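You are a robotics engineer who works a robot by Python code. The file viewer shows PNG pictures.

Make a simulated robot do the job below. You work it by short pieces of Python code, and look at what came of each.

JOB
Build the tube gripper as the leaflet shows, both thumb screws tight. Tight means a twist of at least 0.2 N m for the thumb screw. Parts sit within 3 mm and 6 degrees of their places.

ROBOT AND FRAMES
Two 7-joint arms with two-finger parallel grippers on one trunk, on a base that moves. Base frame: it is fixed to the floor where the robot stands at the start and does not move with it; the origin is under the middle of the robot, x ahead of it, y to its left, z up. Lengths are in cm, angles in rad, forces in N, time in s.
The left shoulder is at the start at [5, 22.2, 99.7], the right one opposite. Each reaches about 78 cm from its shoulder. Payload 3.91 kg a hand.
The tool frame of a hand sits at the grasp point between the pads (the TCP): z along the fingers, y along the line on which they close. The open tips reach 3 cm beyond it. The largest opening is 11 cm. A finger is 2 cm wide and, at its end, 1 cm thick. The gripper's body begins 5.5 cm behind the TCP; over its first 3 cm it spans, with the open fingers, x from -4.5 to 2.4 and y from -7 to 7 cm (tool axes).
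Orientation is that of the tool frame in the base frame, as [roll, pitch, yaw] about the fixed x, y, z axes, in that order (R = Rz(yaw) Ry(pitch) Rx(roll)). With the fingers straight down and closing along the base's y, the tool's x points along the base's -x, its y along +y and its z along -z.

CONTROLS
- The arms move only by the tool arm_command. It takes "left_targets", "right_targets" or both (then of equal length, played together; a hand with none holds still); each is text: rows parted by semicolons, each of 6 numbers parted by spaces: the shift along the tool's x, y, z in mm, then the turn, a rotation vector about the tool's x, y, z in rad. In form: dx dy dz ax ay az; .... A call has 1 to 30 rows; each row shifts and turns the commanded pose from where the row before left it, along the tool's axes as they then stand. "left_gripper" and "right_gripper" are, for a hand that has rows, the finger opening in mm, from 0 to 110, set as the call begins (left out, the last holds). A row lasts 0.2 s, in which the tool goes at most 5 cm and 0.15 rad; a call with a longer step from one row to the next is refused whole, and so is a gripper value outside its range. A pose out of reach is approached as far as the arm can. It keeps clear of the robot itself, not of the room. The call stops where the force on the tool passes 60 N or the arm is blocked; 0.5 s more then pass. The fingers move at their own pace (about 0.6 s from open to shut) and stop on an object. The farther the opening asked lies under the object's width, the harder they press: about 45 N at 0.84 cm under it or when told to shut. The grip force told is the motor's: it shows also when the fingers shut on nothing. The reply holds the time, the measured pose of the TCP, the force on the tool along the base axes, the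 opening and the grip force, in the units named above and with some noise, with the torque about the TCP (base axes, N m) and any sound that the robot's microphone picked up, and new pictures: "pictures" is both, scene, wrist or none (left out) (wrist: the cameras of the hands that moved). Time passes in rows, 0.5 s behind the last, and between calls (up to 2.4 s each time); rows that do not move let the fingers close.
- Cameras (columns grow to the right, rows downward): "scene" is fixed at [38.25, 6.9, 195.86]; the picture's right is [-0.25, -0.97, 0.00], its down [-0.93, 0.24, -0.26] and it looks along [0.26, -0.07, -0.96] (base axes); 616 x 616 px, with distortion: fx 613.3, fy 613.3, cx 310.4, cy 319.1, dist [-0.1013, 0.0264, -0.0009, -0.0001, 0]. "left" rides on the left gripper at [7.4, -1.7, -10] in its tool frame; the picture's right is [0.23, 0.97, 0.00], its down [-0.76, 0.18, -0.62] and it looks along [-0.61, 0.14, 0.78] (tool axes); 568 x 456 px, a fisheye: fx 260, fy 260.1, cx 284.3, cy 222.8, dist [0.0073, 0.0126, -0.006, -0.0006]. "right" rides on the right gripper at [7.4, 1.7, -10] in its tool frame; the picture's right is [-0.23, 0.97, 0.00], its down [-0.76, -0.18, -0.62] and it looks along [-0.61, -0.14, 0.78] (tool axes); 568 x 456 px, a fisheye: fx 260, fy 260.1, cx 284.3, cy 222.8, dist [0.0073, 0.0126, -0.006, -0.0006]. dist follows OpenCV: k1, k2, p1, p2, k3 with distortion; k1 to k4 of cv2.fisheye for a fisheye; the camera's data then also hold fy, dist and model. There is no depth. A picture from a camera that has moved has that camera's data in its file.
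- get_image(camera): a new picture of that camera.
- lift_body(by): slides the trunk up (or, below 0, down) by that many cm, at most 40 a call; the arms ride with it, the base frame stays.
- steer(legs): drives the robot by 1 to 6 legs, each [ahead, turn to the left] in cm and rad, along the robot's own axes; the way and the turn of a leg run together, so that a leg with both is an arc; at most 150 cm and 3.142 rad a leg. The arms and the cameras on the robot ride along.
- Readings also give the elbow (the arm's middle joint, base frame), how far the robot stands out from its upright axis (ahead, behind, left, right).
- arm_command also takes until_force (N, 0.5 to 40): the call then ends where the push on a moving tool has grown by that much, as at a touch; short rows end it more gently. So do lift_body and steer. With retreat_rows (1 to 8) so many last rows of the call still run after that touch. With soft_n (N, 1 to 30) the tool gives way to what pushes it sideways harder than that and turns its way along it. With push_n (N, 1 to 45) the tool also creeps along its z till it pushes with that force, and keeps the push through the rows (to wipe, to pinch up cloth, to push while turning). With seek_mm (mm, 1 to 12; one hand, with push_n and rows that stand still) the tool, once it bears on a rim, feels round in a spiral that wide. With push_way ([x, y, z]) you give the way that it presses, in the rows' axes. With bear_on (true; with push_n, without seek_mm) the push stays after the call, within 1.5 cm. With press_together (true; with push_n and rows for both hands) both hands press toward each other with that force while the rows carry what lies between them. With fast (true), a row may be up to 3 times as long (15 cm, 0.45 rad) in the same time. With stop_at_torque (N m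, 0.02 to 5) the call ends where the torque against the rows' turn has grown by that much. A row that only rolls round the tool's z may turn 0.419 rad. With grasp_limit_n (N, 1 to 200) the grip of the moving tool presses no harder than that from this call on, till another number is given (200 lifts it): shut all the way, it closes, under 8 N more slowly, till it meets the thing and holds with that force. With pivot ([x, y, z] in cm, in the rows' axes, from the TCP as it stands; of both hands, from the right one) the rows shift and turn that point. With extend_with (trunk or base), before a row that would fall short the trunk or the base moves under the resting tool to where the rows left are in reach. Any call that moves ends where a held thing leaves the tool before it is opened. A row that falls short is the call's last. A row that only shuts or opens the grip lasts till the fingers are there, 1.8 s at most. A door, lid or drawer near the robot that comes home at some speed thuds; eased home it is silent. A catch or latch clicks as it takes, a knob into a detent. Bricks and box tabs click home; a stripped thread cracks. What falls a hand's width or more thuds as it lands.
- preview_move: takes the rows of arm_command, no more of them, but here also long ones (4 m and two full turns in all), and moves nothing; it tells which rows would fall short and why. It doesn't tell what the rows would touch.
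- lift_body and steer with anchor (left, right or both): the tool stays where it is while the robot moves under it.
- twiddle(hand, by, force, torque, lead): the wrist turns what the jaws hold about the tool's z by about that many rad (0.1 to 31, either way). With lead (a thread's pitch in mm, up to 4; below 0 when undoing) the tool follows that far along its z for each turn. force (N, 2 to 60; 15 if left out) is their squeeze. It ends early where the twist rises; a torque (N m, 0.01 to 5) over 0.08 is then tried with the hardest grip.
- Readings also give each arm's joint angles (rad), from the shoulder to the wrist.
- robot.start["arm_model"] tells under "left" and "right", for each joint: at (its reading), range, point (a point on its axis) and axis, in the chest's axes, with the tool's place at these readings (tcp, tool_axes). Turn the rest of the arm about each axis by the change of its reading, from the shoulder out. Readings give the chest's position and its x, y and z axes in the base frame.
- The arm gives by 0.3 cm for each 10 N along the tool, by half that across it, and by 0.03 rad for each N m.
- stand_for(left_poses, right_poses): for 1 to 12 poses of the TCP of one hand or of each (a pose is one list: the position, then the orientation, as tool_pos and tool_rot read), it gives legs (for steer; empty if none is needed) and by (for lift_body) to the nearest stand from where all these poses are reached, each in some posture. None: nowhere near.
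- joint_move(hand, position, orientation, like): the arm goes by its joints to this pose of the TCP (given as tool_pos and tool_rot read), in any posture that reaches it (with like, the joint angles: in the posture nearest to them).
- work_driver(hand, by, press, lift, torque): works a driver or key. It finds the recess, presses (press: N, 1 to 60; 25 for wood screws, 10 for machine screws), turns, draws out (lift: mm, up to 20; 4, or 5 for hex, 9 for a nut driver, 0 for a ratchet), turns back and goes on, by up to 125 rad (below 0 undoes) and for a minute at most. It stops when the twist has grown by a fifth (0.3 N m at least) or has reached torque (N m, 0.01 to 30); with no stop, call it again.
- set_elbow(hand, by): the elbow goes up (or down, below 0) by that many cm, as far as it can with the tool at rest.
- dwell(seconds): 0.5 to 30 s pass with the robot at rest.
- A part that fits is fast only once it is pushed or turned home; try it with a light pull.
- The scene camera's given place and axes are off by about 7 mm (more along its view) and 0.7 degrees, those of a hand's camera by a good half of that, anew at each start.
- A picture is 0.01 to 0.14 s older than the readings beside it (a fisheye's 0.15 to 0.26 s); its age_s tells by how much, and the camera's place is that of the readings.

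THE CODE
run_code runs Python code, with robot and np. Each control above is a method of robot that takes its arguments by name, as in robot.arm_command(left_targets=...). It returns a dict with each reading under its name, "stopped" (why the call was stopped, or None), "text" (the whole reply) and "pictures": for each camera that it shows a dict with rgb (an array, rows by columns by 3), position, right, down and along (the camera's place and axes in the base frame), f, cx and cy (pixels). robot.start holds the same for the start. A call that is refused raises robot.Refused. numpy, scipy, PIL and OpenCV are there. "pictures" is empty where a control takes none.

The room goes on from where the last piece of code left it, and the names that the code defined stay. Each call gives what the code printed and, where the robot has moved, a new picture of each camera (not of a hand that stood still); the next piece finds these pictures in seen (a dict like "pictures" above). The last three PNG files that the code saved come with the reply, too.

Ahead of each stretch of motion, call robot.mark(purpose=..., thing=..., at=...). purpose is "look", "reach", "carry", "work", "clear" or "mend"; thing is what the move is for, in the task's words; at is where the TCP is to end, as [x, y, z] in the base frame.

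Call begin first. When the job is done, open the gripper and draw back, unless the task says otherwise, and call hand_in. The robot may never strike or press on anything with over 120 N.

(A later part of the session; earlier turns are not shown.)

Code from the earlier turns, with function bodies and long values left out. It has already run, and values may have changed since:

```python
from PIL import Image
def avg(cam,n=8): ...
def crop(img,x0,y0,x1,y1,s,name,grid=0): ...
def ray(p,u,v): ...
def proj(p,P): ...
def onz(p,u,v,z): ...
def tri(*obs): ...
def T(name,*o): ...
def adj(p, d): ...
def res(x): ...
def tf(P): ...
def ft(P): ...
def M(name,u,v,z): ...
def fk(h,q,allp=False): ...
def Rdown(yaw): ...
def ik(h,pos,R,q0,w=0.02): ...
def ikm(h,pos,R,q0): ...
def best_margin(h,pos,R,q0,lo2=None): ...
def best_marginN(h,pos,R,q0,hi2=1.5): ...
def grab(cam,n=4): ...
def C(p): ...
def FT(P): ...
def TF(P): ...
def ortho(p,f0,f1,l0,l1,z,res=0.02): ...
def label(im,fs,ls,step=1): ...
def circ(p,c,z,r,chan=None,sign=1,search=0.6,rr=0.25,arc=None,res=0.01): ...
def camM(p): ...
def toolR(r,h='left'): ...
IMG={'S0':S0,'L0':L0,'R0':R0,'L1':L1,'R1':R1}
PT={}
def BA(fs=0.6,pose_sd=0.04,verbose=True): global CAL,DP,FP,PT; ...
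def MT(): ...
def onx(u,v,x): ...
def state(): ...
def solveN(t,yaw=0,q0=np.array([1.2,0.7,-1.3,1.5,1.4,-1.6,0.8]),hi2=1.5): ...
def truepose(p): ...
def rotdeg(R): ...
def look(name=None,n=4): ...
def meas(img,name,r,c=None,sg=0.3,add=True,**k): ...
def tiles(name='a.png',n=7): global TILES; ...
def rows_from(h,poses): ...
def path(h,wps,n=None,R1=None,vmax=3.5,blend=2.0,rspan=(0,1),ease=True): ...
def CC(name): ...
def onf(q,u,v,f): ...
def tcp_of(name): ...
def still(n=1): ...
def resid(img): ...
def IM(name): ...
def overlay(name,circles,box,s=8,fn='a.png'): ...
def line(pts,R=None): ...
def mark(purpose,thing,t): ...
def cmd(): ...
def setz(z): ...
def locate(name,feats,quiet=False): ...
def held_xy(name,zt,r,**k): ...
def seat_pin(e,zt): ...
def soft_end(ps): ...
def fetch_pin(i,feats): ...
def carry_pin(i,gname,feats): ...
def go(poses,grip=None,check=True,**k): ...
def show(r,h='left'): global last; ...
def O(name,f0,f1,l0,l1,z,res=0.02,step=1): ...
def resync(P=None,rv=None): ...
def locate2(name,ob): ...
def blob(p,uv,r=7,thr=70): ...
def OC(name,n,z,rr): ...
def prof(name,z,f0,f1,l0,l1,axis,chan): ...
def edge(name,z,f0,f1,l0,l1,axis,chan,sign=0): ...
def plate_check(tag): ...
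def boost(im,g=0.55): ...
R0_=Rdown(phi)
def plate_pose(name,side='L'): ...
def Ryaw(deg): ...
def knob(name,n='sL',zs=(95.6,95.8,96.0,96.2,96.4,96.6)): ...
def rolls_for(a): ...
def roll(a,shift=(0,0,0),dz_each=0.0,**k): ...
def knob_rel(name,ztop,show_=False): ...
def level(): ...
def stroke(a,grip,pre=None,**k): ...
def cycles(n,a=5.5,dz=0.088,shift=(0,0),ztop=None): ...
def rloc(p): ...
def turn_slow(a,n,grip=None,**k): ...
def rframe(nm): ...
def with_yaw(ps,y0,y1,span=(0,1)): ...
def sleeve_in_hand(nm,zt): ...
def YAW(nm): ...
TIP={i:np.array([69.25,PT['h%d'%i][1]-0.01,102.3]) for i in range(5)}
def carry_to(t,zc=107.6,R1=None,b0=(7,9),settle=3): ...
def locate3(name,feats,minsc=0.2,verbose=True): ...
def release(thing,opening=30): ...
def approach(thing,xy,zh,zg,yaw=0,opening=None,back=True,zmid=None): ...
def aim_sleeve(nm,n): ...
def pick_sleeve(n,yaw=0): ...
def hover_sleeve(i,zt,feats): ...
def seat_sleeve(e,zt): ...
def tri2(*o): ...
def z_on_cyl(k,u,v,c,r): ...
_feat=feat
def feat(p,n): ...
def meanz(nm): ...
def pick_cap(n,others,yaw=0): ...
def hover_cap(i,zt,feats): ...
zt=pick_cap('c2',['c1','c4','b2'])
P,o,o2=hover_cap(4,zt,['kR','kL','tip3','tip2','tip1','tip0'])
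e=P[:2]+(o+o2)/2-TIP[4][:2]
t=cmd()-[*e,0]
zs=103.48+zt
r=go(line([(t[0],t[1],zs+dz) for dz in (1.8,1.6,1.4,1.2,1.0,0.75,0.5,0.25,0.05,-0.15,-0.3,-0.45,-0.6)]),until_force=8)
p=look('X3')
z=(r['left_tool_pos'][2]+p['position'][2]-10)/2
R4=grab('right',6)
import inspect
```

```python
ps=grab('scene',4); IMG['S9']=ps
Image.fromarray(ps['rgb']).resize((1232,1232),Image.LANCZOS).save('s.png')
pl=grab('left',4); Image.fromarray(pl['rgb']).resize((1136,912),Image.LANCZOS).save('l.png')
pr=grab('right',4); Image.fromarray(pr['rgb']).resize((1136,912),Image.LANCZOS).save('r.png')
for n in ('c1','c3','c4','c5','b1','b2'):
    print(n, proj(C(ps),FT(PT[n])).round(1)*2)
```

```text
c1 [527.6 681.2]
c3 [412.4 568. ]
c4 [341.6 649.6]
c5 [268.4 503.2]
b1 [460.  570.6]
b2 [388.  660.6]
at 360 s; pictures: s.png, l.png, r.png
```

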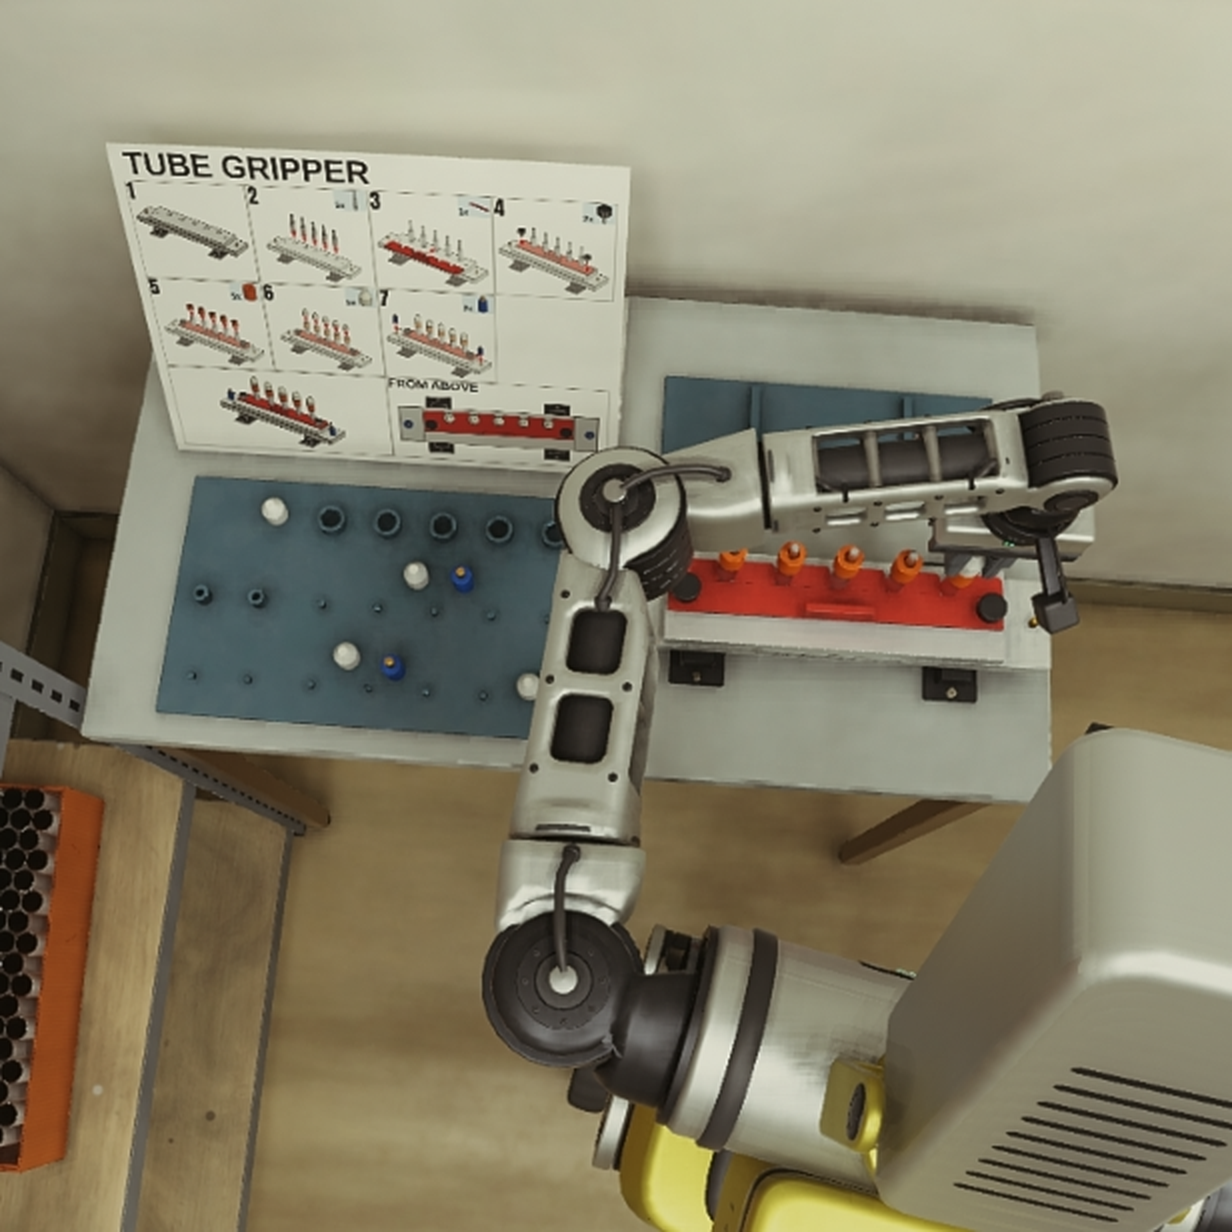

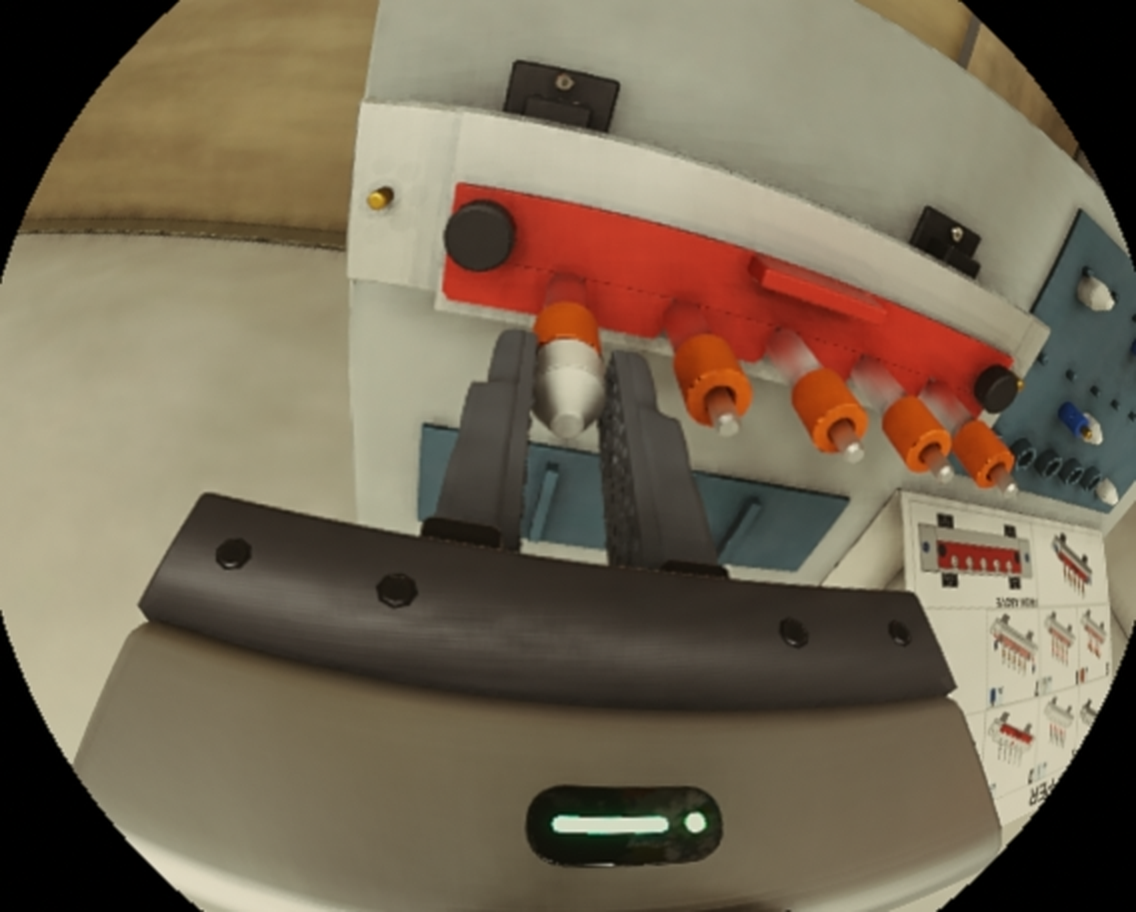

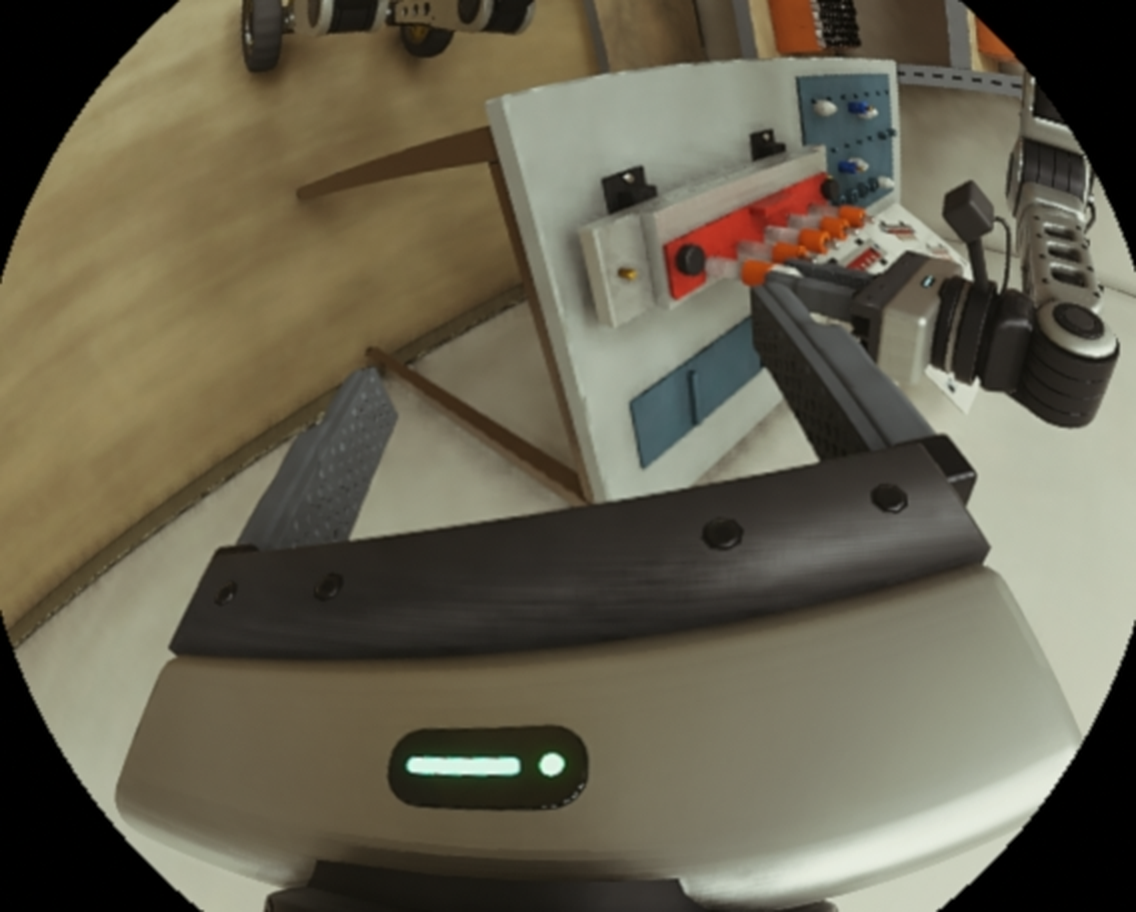

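```python
PT['cp4']=np.array([69.25,-7.99,103.5])
release('white cap')
zt=pick_cap('c3',['b1','b2','c4','c5'],0)
P,o,o2=hover_cap(3,zt,['kR','kL','tip2','tip1','tip0'])
e=P[:2]+(o+o2)/2-TIP[3][:2]; print('e',e,'zt',zt)
```

```text
t 360.6 left tf [ 69.01  -7.8  104.21] rot [0.09 0.17 0.09] F [ 0.82  0.7  -0.6 ] T [ 0.01  0.04 -0.03] w 2.95 gf 0.0 q [ 1.49  0.22 -1.4   1.47  1.48 -1.72  1.45]
  cmd [ 69.02  -8.01 104.25] actual-cmd [-0.01  0.2  -0.05]
t 364.9 left tf [68.69 39.62 95.01] rot [ 0.26  0.17 -0.02] F [-0.22  0.03  0.2 ] T [-0.01 -0.    0.  ] w 3.16 gf 0.1 q [ 1.09  1.55 -1.32  1.8   1.51 -1.36  0.47]
  cmd [68.96 39.34 94.9 ] actual-cmd [-0.27  0.28  0.11]
cam-derived TCP [68.75 39.54 95.17] [ 0.35 -0.01  0.01]
c3 rel [ 0.22 -0.27] 0.38
t 366.0 left tf [68.94 39.23 92.11] rot [0.38 0.11 0.09] F [ 0.48 -0.47  0.3 ] T [-0.06  0.01 -0.01] w 3.16 gf 0.1 q [ 1.04  1.52 -1.35  1.77  1.48 -1.28  0.48]
  cmd [68.96 39.34 91.92] actual-cmd [-0.02 -0.11  0.19]
t 366.5 left tf [68.94 39.23 92.11] rot [0.38 0.11 0.09] F [ 1.11 -0.15 -0.3 ] T [-0.02  0.03  0.02] w 1.96 gf 44.5 q [ 1.04  1.52 -1.35  1.77  1.48 -1.28  0.48]
  cmd [68.96 39.34 91.92] actual-cmd [-0.02 -0.11  0.19]
cam-derived TCP [68.99 39.27 92.04] [0.36 0.   0.08]
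X1 {'b1': [-0.1, -0.3], 'b2': [-0.0, -0.1], 'c4': [0.1, 0.4]} tcp [68.87 39.24 92.06] err [-0.09 -0.1   0.14]
grip z 92.04263465872447
t 371.0 left tf [ 69.19  -2.99 106.03] rot [0.38 0.11 0.09] F [ 0.72  0.98 -0.2 ] T [ 0.    0.   -0.05] w 1.96 gf 45.0 q [ 1.55  0.38 -1.4   1.61  1.56 -1.74  1.44]
  cmd [ 69.17  -3.07 106.34] actual-cmd [ 0.02  0.08 -0.31]
cam-derived TCP [ 69.32  -3.   106.17] [0.28 0.1  0.04]
X2 {'kR': [0.1, -0.7], 'kL': [-0.1, -0.5], 'tip2': [-0.2, 0.0], 'tip1': [0.5, 0.2], 'tip0': [-0.5, 1.3]} tcp [ 69.34  -3.02 106.18] err [ 0.17  0.06 -0.16]
cap top [0.08 0.02] 0.46 base [ 0.09 -0.01] 0.81
e [0.17 0.14] zt 0.8426346587244637
at 371 s; pictures: scene, left, c.png, a.png
```

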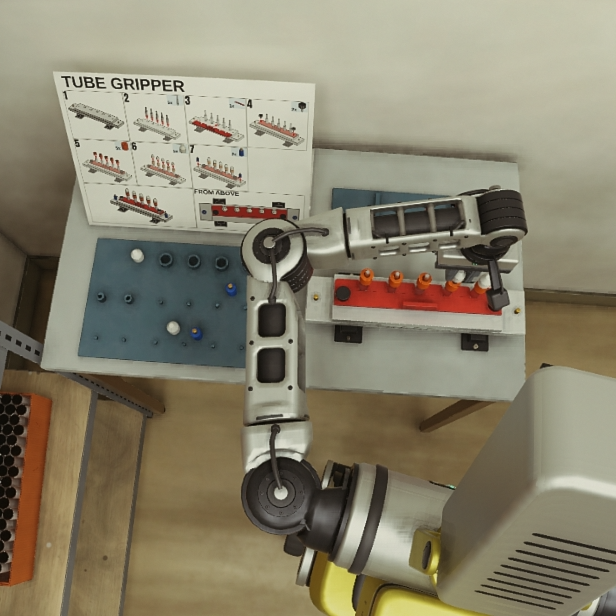

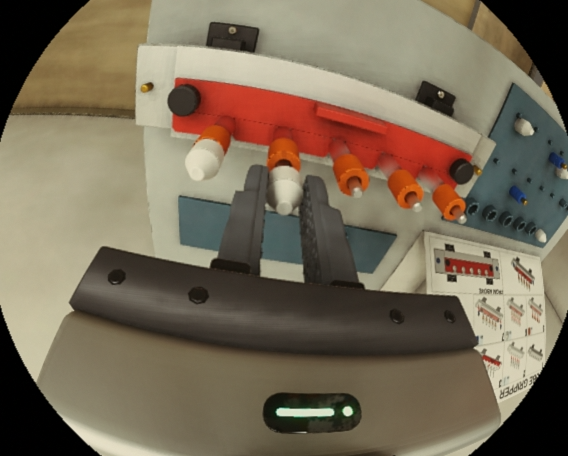

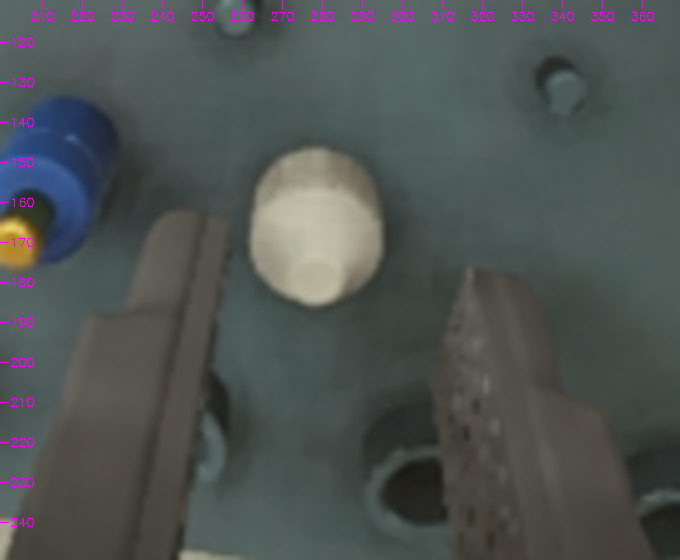

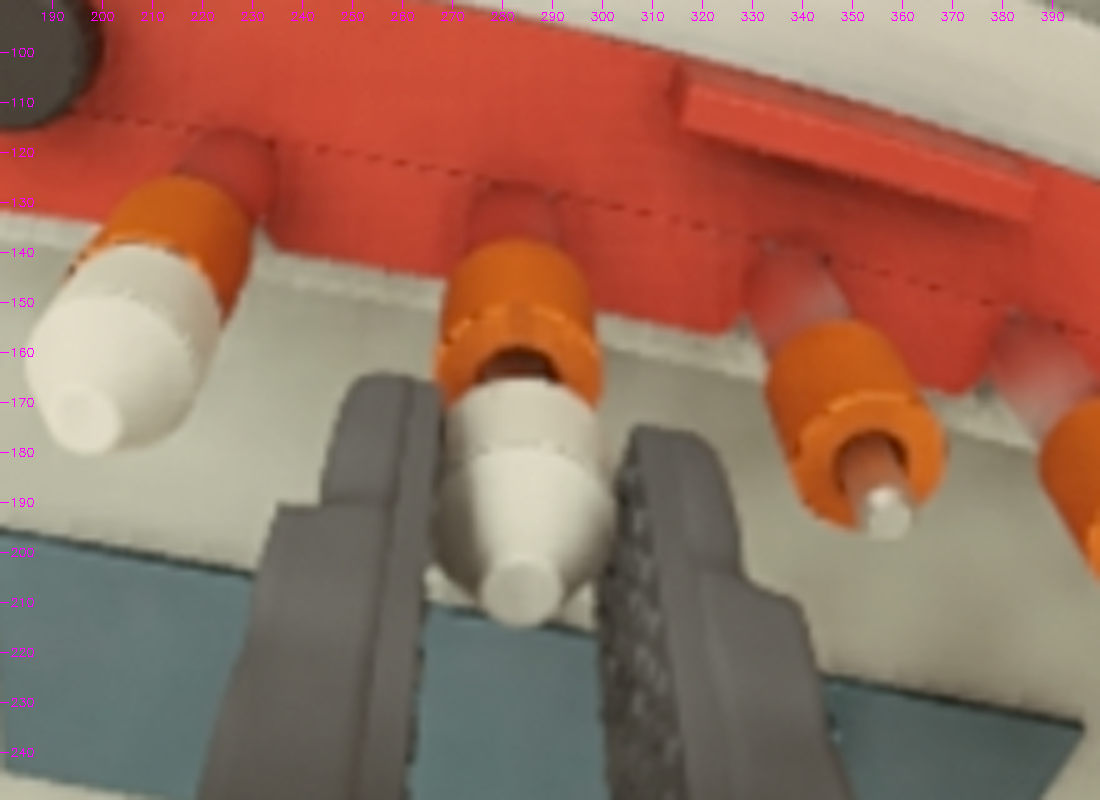

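```python
def seat_cap(i,zt,e):
    t=cmd()-np.array([*e,0]); zs=103.48+zt; z0=cmd()[2]
    mark('work','white cap',[t[0],t[1],zs])
    r=go(line([(t[0],t[1],zs+dz) for dz in (1.7,1.5,1.3,1.0,0.75,0.5,0.25,0.05,-0.15,-0.3,-0.45,-0.6)]),until_force=8)
    p=look('X3'); z=(r['left_tool_pos'][2]+p['position'][2]-10)/2; setz(z); print('z',z,'expected',zs)
    Image.fromarray(boost(crop(p,180,90,400,250,5,'a.png',10),0.8)).save('a.png')
    return r
r=seat_cap(3,zt,e)
```

```text
t 373.7 left tf [ 69.17  -3.17 104.47] rot [0.49 0.11 0.09] F [-0.58  1.07  1.1 ] T [ 0.15  0.02 -0.02] w 1.96 gf 44.5 q [ 1.52  0.38 -1.41  1.61  1.53 -1.72  1.45]
  > heard: snap
  > stopped in row 11 (left hand): the force on the tool changed by as much as was asked; the commanded pose now lies on the row's line, as far along as the tool got
  cmd [ 69.17  -3.15 103.72] actual-cmd [-0.   -0.01  0.75]
cam-derived TCP [ 69.29  -3.11 104.59] [ 0.63 -0.    0.09]
z 104.52 expected 104.32263465872447
at 374 s; pictures: scene, left, a.png
```

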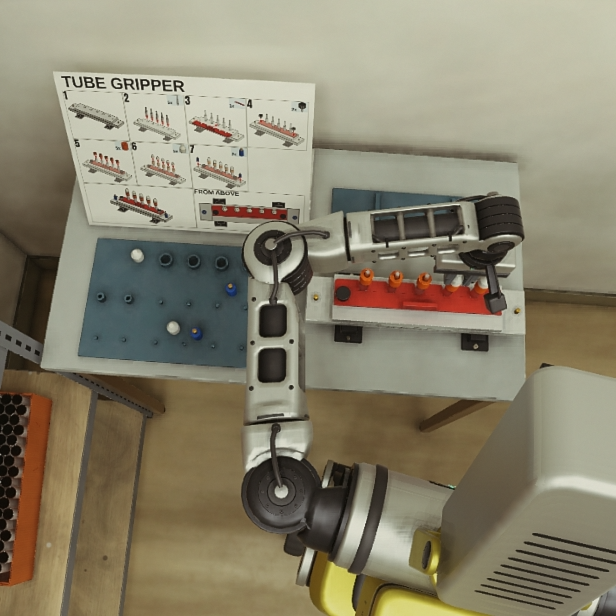

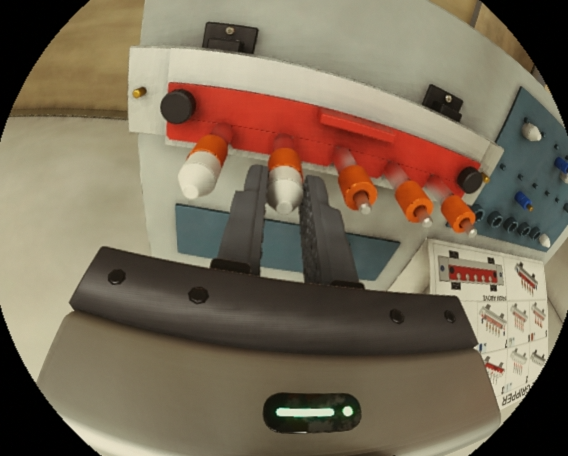

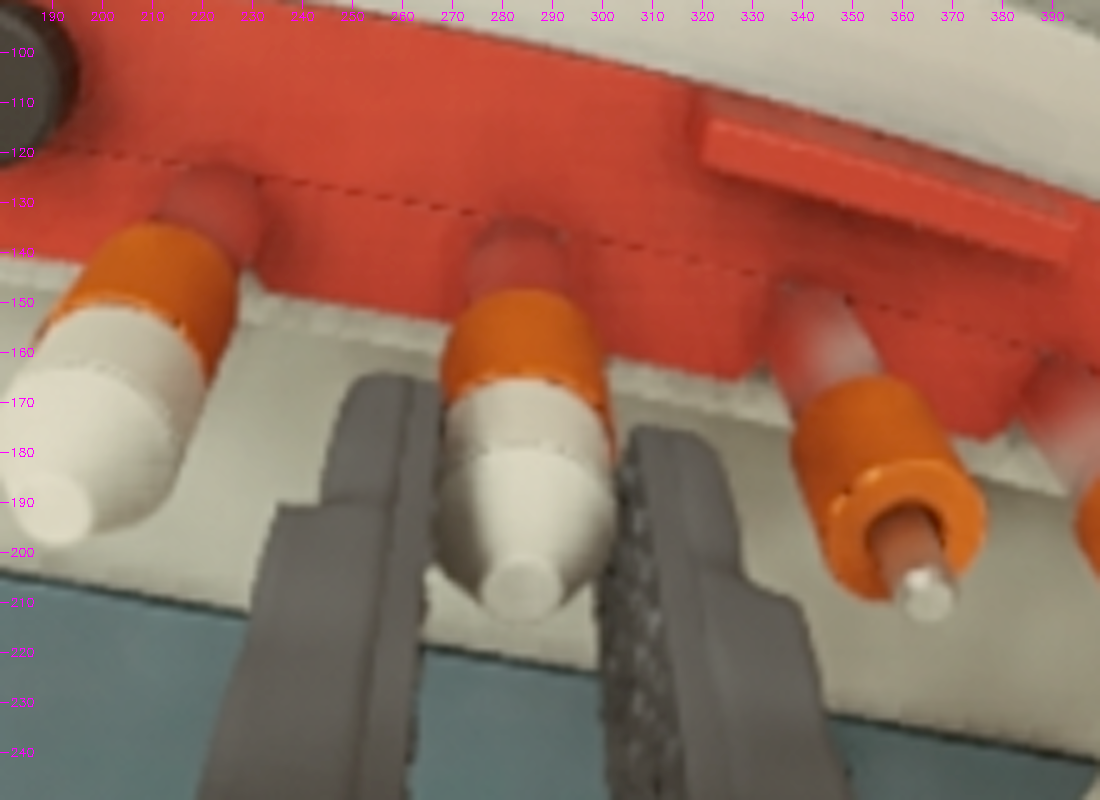

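```python
P=locate3('X3',['kR','kL','tip2','tip1','tip0'],verbose=False)
def capz(name,i,z0=103.5):
    p=IM(name); x,sc,uv=circ(p,TIP[i][:2],z0,0.43,sign=-1,search=0.45,rr=0.08)
    cp=TF(C(p)['position']); d=np.array([*x[:2],z0])-cp
    s=((TIP[i][:2]-cp[:2])@d[:2])/(d[:2]@d[:2]); q=cp+s*d
    return q.round(2),round(sc,2)
for i in (4,3): print(i,capz('X3',i))
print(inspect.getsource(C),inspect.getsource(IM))
```

```text
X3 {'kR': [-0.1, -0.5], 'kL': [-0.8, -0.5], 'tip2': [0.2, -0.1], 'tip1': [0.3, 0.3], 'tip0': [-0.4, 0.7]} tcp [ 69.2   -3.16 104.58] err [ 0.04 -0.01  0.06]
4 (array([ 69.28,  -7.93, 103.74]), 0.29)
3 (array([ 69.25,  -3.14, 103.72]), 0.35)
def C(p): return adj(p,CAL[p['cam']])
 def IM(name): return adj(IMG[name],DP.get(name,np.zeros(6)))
at 374 s; pictures: none, as the robot has not moved
```

```python
PT['cp4']=np.array([69.25,-7.99,103.72]); PT['cp3']=np.array([69.25,-3.15,103.72])
release('white cap')
zt=pick_cap('c4',['b1','b2','c1','c5'],0)
P,o,o2=hover_cap(2,zt,['kR','kL','tip1','tip0','cp3'])
e=P[:2]+(o+o2)/2-TIP[2][:2]; print('e',e,'zt',zt)
```

```text
t 374.3 left tf [ 69.05  -3.21 104.48] rot [0.21 0.06 0.04] F [-0.06 -0.44  0.5 ] T [ 0.02 -0.02  0.  ] w 2.96 gf 0.0 q [ 1.52  0.38 -1.41  1.61  1.53 -1.72  1.45]
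  cmd [ 69.17  -3.15 104.52] actual-cmd [-0.11 -0.05 -0.04]
t 378.6 left tf [60.96 44.8  95.06] rot [0.09 0.06 0.04] F [-0.89  0.12 -0.8 ] T [ 0.02 -0.    0.01] w 3.16 gf 0.0 q [ 1.2   1.86 -1.52  1.96  1.55 -1.26  0.33]
  cmd [60.95 44.75 94.9 ] actual-cmd [0.01 0.05 0.16]
cam-derived TCP [61.04 44.72 95.26] [ 0.05 -0.06 -0.07]
c4 rel [ 0.1 -0.1] 0.36
t 379.7 left tf [61.08 44.7  91.91] rot [ 0.09 -0.06  0.04] F [0.79 0.79 1.  ] T [ 0.    0.   -0.01] w 3.16 gf 0.0 q [ 1.16  1.82 -1.58  1.93  1.52 -1.16  0.35]
  cmd [60.95 44.75 91.92] actual-cmd [ 0.13 -0.05 -0.01]
t 380.2 left tf [61.07 44.72 91.9 ] rot [0.09 0.06 0.04] F [-0.25 -0.19 -0.5 ] T [ 0.    0.02 -0.02] w 1.98 gf 44.6 q [ 1.16  1.82 -1.58  1.93  1.52 -1.16  0.35]
  cmd [60.95 44.75 91.92] actual-cmd [ 0.12 -0.03 -0.02]
cam-derived TCP [61.1  44.63 91.93] [ 0.16 -0.08 -0.09]
X1 {'b2': [0.0, -0.0]} tcp [60.97 44.65 91.82] err [ 0.02 -0.1  -0.1 ]
grip z 91.86838627726038
t 384.7 left tf [ 69.27   1.49 105.83] rot [0.09 0.06 0.04] F [0.19 0.38 0.3 ] T [ 0.04  0.01 -0.01] w 1.98 gf 45.2 q [ 1.53  0.53 -1.38  1.73  1.57 -1.75  1.42]
  cmd [ 69.17   1.78 106.17] actual-cmd [ 0.1  -0.29 -0.34]
cam-derived TCP [ 69.26   1.52 105.97] [ 0.12  0.02 -0.06]
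X2 {'kR': [0.2, -0.1], 'kL': [0.1, -0.0], 'tip1': [0.6, 0.2], 'tip0': [-1.0, -0.2], 'cp3': [-0.3, 0.1]} tcp [ 69.29   1.36 105.96] err [ 0.12 -0.42 -0.2 ]
cap top [0.01 0.01] 0.39 base [0.03 0.03] 0.82
e [ 0.06 -0.32] zt 0.6683862772603817
at 385 s; pictures: scene, left, c.png, a.png
```

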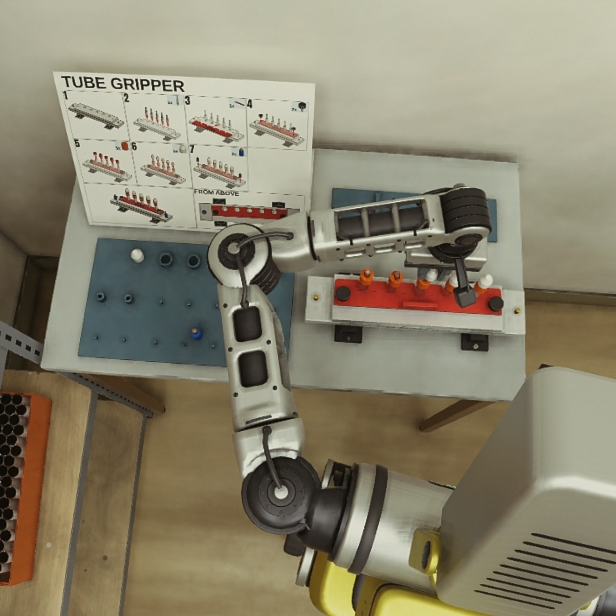

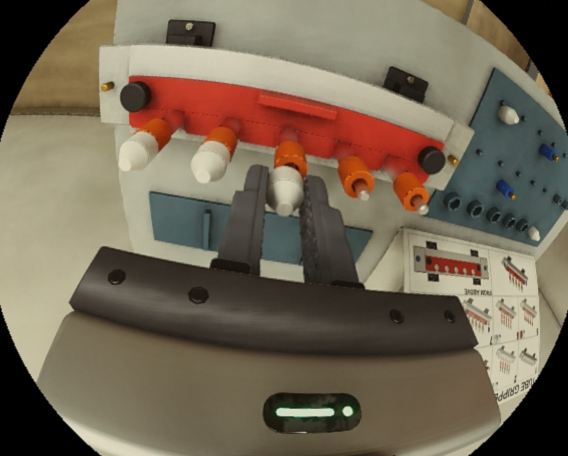

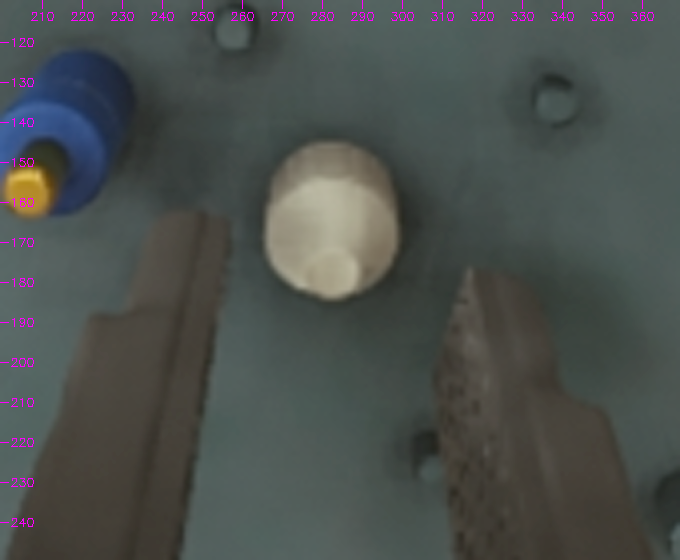

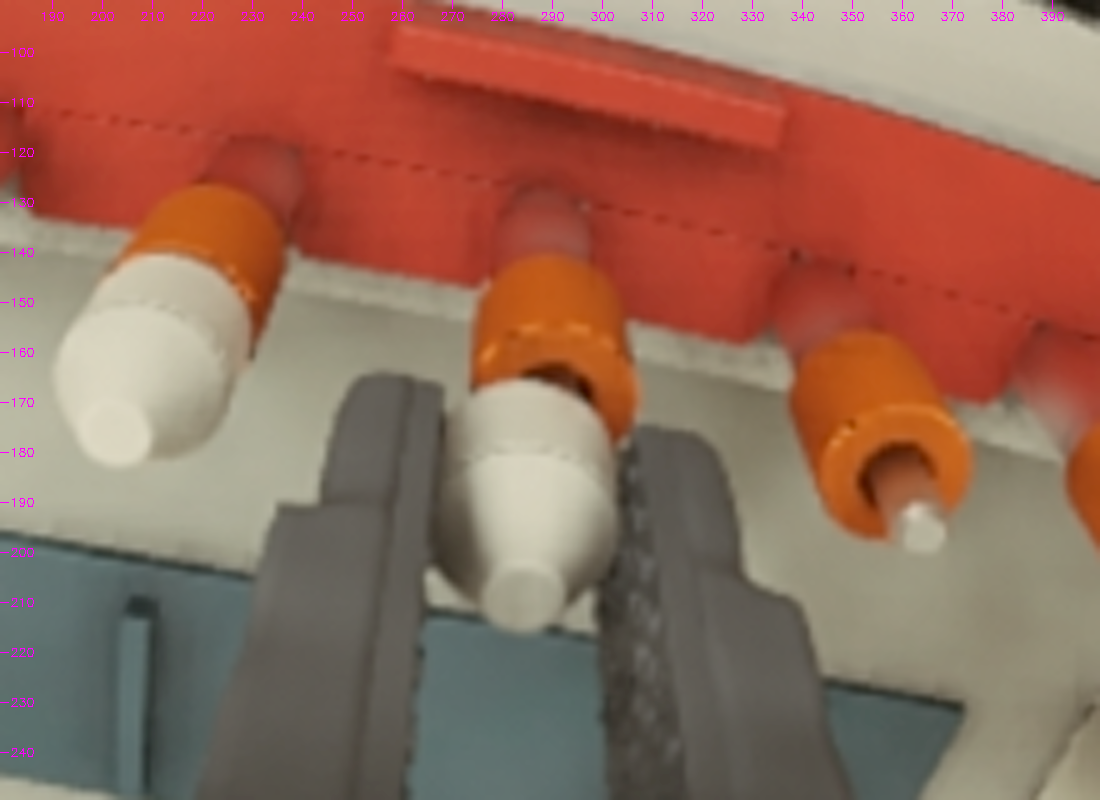

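```python
def seat_cap(i,zt,e,F=13):
    t=cmd()-np.array([*e,0]); zs=103.6+zt
    mark('work','white cap',[t[0],t[1],zs])
    dzs=((1.7,) if np.linalg.norm(e)>0.25 else ())+(1.6,1.4,1.15,0.85,0.55,0.25,0.0,-0.2,-0.4,-0.55,-0.7,-0.85)
    r=go(line([(t[0],t[1],zs+dz) for dz in dzs]),until_force=F)
    p=look('X3'); z=(r['left_tool_pos'][2]+p['position'][2]-10)/2; setz(z); print('z',z,'expected',zs)
    Image.fromarray(boost(crop(p,180,90,400,250,5,'a.png',10),0.8)).save('a.png')
    return r
r=seat_cap(2,zt,e)
P=locate3('X3',['kR','kL','tip1','tip0'],verbose=False)
for i in (4,3,2): print(i,capz('X3',i,103.7))
```

```text
t 387.8 left tf [ 69.19   1.87 104.21] rot [0.09 0.06 0.04] F [-0.66 -0.22  1.  ] T [0.01 0.01 0.01] w 1.98 gf 45.6 q [ 1.5   0.54 -1.39  1.74  1.54 -1.73  1.41]
  > heard: snap
  > stopped in row 13 (left hand): the force on the tool changed by as much as was asked; the commanded pose now lies on the row's line, as far along as the tool got
  cmd [ 69.23   1.68 103.42] actual-cmd [-0.04  0.19  0.79]
cam-derived TCP [ 69.29   1.96 104.31] [ 0.16  0.1  -0.  ]
z 104.26499999999999 expected 104.26838627726038
X3 {'kR': [-0.2, -0.2], 'kL': [-0.1, 0.1], 'tip1': [1.1, 1.3], 'tip0': [-1.5, -0.9]} tcp [ 69.34   1.79 104.31] err [0.11 0.11 0.05]
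4 (array([ 69.28,  -7.97, 103.66]), 0.41)
3 (array([ 69.26,  -3.14, 103.66]), 0.33)
2 (array([ 69.23,   1.78, 103.74]), 0.34)
at 388 s; pictures: scene, left, a.png
```

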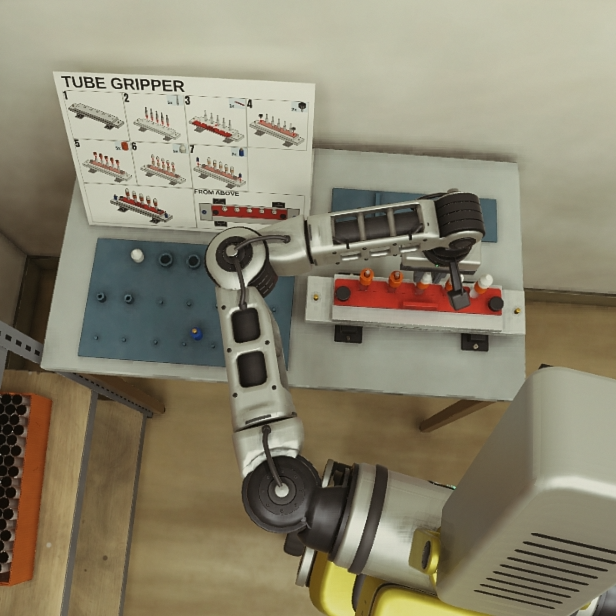

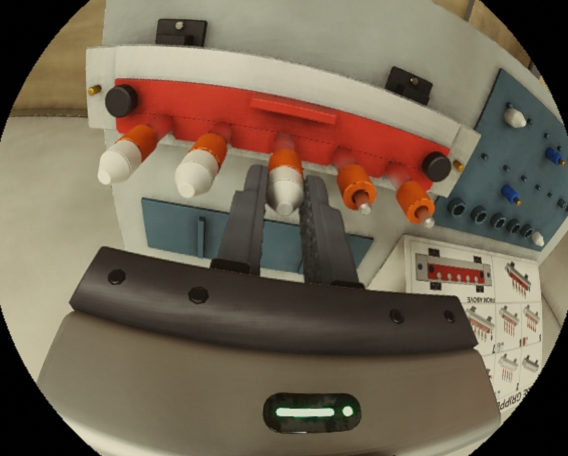

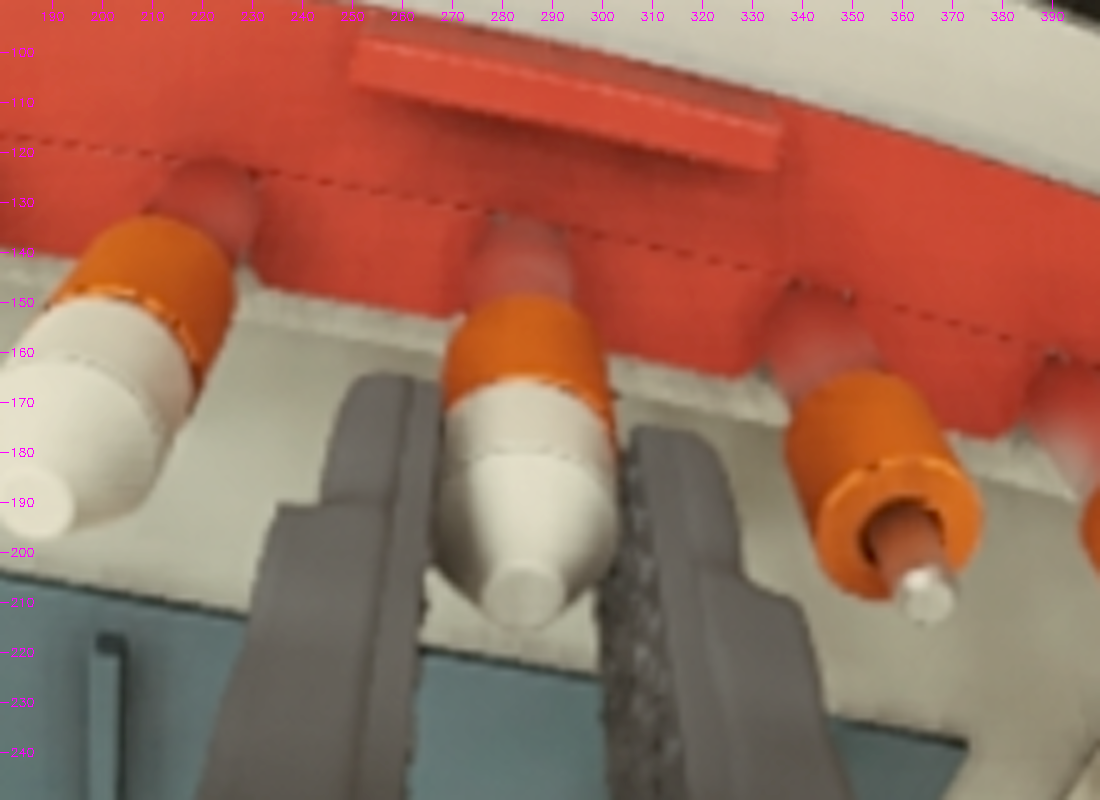

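```python
for i in (4,3,2): PT['cp%d'%i]=np.array([*TIP[i][:2],103.68])
release('white cap')
zt=pick_cap('c5',['b1','b2'],0)
P,o,o2=hover_cap(1,zt,['kR','kL','tip0','cp2','cp3'])
e=P[:2]+(o+o2)/2-TIP[1][:2]; print('e',e,'zt',zt)
```

```text
t 388.4 left tf [ 69.12   1.77 104.34] rot [0.09 0.06 0.04] F [0.57 0.51 0.1 ] T [ 0.01 -0.05  0.01] w 2.96 gf 0.0 q [ 1.5   0.54 -1.39  1.75  1.54 -1.73  1.42]
  cmd [ 69.23   1.68 104.26] actual-cmd [-0.11  0.09  0.08]
t 393.1 left tf [74.26 53.53 95.26] rot [0.09 0.06 0.04] F [-0.28 -0.41 -0.5 ] T [0.01 0.   0.02] w 3.17 gf 0.0 q [ 1.22  1.43 -1.38  1.13  1.59 -1.4  -0.08]
  cmd [74.32 53.37 94.9 ] actual-cmd [-0.06  0.16  0.36]
cam-derived TCP [74.32 53.59 95.1 ] [ 0.2  -0.06  0.11]
c5 rel [ 0.09 -0.32] 0.31
t 394.1 left tf [74.42 53.16 91.93] rot [0.09 0.06 0.04] F [-0.13  0.06 -0.3 ] T [-0.03 -0.04 -0.01] w 3.17 gf 0.0 q [ 1.15  1.4  -1.4   1.1   1.62 -1.32 -0.09]
  cmd [74.32 53.37 91.92] actual-cmd [ 0.1  -0.21  0.01]
t 394.7 left tf [74.39 53.16 91.92] rot [0.09 0.06 0.04] F [-0.63 -0.   -0.1 ] T [-0.04  0.01  0.02] w 1.96 gf 45.3 q [ 1.15  1.4  -1.4   1.11  1.62 -1.32 -0.09]
  cmd [74.32 53.37 91.92] actual-cmd [ 0.07 -0.21  0.  ]
cam-derived TCP [74.38 53.33 91.97] [ 0.07  0.05 -0.09]
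X1 {} tcp [74.38 53.33 91.97] err [ 0.06 -0.04  0.05]
grip z 91.9503014842439
t 399.4 left tf [ 69.27   6.52 106.04] rot [0.09 0.06 0.04] F [ 0.16 -0.16 -0.2 ] T [-0.02  0.   -0.02] w 1.96 gf 45.0 q [ 1.48  0.69 -1.33  1.84  1.56 -1.77  1.36]
  cmd [ 69.17   6.62 106.25] actual-cmd [ 0.1  -0.1  -0.21]
cam-derived TCP [ 69.3    6.65 105.98] [ 0.18 -0.03  0.  ]
X2 {'kR': [-0.1, 0.0], 'kL': [-0.3, -0.2], 'tip0': [0.5, 0.5], 'cp2': [-0.6, -0.6], 'cp3': [0.3, 0.2]} tcp [ 69.28   6.49 106.06] err [ 0.11 -0.13 -0.19]
cap top [ 0.08 -0.  ] 0.35 base [ 0.12 -0.02] 0.76
e [ 0.13 -0.06] zt 0.7503014842438915
at 399 s; pictures: scene, left, c.png, a.png
```

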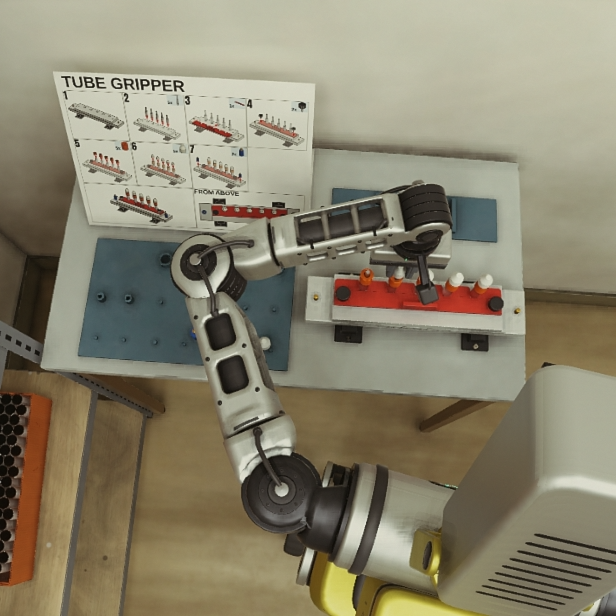

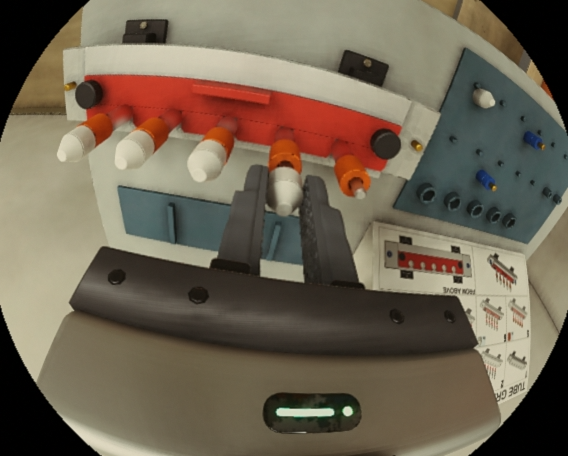

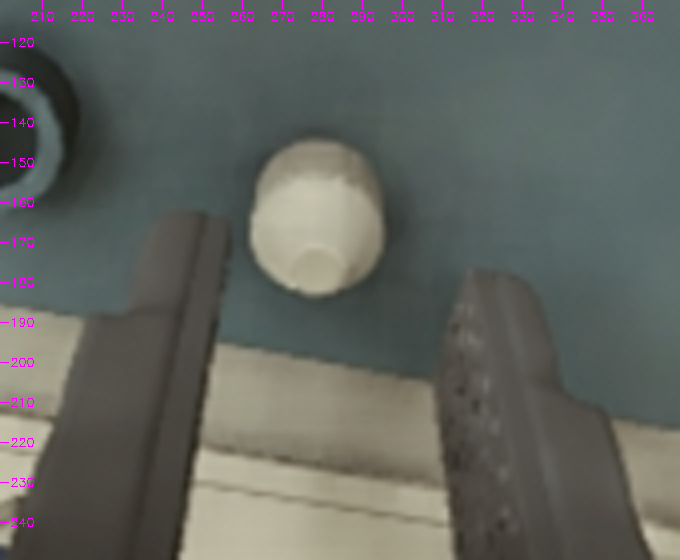

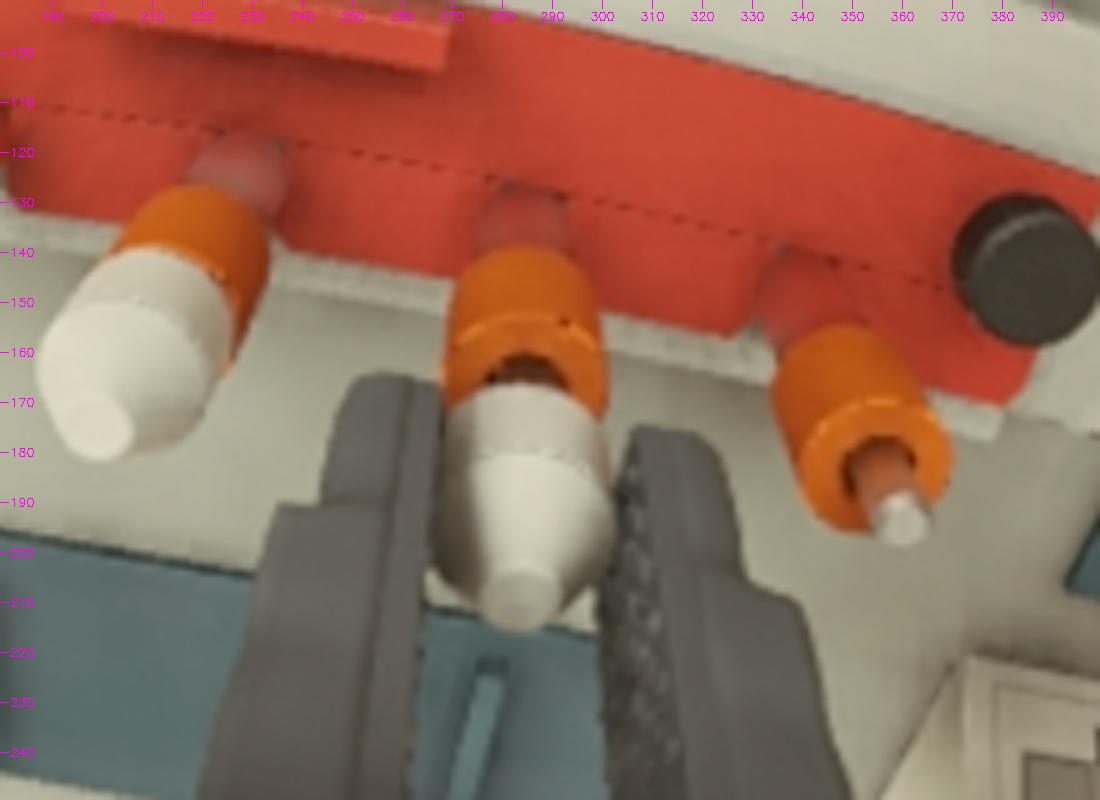

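```python
r=seat_cap(1,zt,e,F=10)
P=locate3('X3',['kR','kL','tip0'],verbose=False)
for i in (4,3,2,1): print(i,capz('X3',i,103.7))
for n in ('c1','b1','b2'): print(n,feat(IM('X3'),n)[:2])
Image.fromarray(O('X3',54,72,22,44,88.6,res=0.02)).save('o.png') if isinstance(O('X3',54,72,22,44,88.6,res=0.05),np.ndarray) else O('X3',54,72,22,44,88.6,res=0.02).save('o.png')
def prev_approach(xy,zh,zg,yaw):
    c=cmd(); t=np.array([xy[0],xy[1],zh])
    w=[(65.6,c[1],c[2]+0.2),(65.6+(t[0]-65.6)*0.2,21,min(c[2],101.5)),(t[0],t[1],zh+2.6),t]
    ps=path('left',w,R1=Ryaw(yaw),blend=[(1,3),(5,4),(4,2)],vmax=4.0,rspan=(0.35,0.9))
    ps=ps+[(FT([*xy,zg]),Ryaw(yaw))]
    return len(ps),robot.preview_move(left_targets=rows_from('left',ps))['text']
for yaw in (0,30,40): print(yaw,prev_approach(PT['c1'][:2],94.9,91.9,yaw))
```

```text
t 402.1 left tf [ 69.15   6.6  104.38] rot [0.21 0.06 0.04] F [ 0.1  -0.28  0.9 ] T [ 0.04 -0.01 -0.02] w 1.96 gf 44.8 q [ 1.45  0.7  -1.35  1.85  1.52 -1.74  1.36]
  > heard: snap
  > stopped in row 11 (left hand): the force on the tool changed by as much as was asked; the commanded pose now lies on the row's line, as far along as the tool got
  cmd [ 69.15   6.55 103.5 ] actual-cmd [-0.    0.05  0.88]
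cam-derived TCP [ 69.14   6.64 104.5 ] [ 0.22 -0.03 -0.03]
z 104.435 expected 104.35030148424389
X3 {'kR': [0.1, -0.2], 'kL': [-0.8, -0.4], 'tip0': [0.2, 0.7]} tcp [ 69.18   6.57 104.48] err [0.02 0.02 0.04]
4 (array([ 69.28,  -7.98, 103.72]), 0.34)
3 (array([ 69.26,  -3.14, 103.72]), 0.29)
2 (array([ 69.28,   1.77, 103.73]), 0.36)
1 (array([ 69.24,   6.59, 103.68]), 0.3)
c1 (array([59.28, 28.26,  0.43]), 0.4474225640296936)
b1 (array([68.71, 35.1 ,  0.38]), 0.366605669260025)
b2 (array([60.08, 40.41,  0.38]), 0.2964167296886444)
0 (12, 'every row is in reach')
30 (12, 'every row is in reach')
40 (14, 'every row is in reach')
at 402 s; pictures: scene, left, a.png, o.png
```

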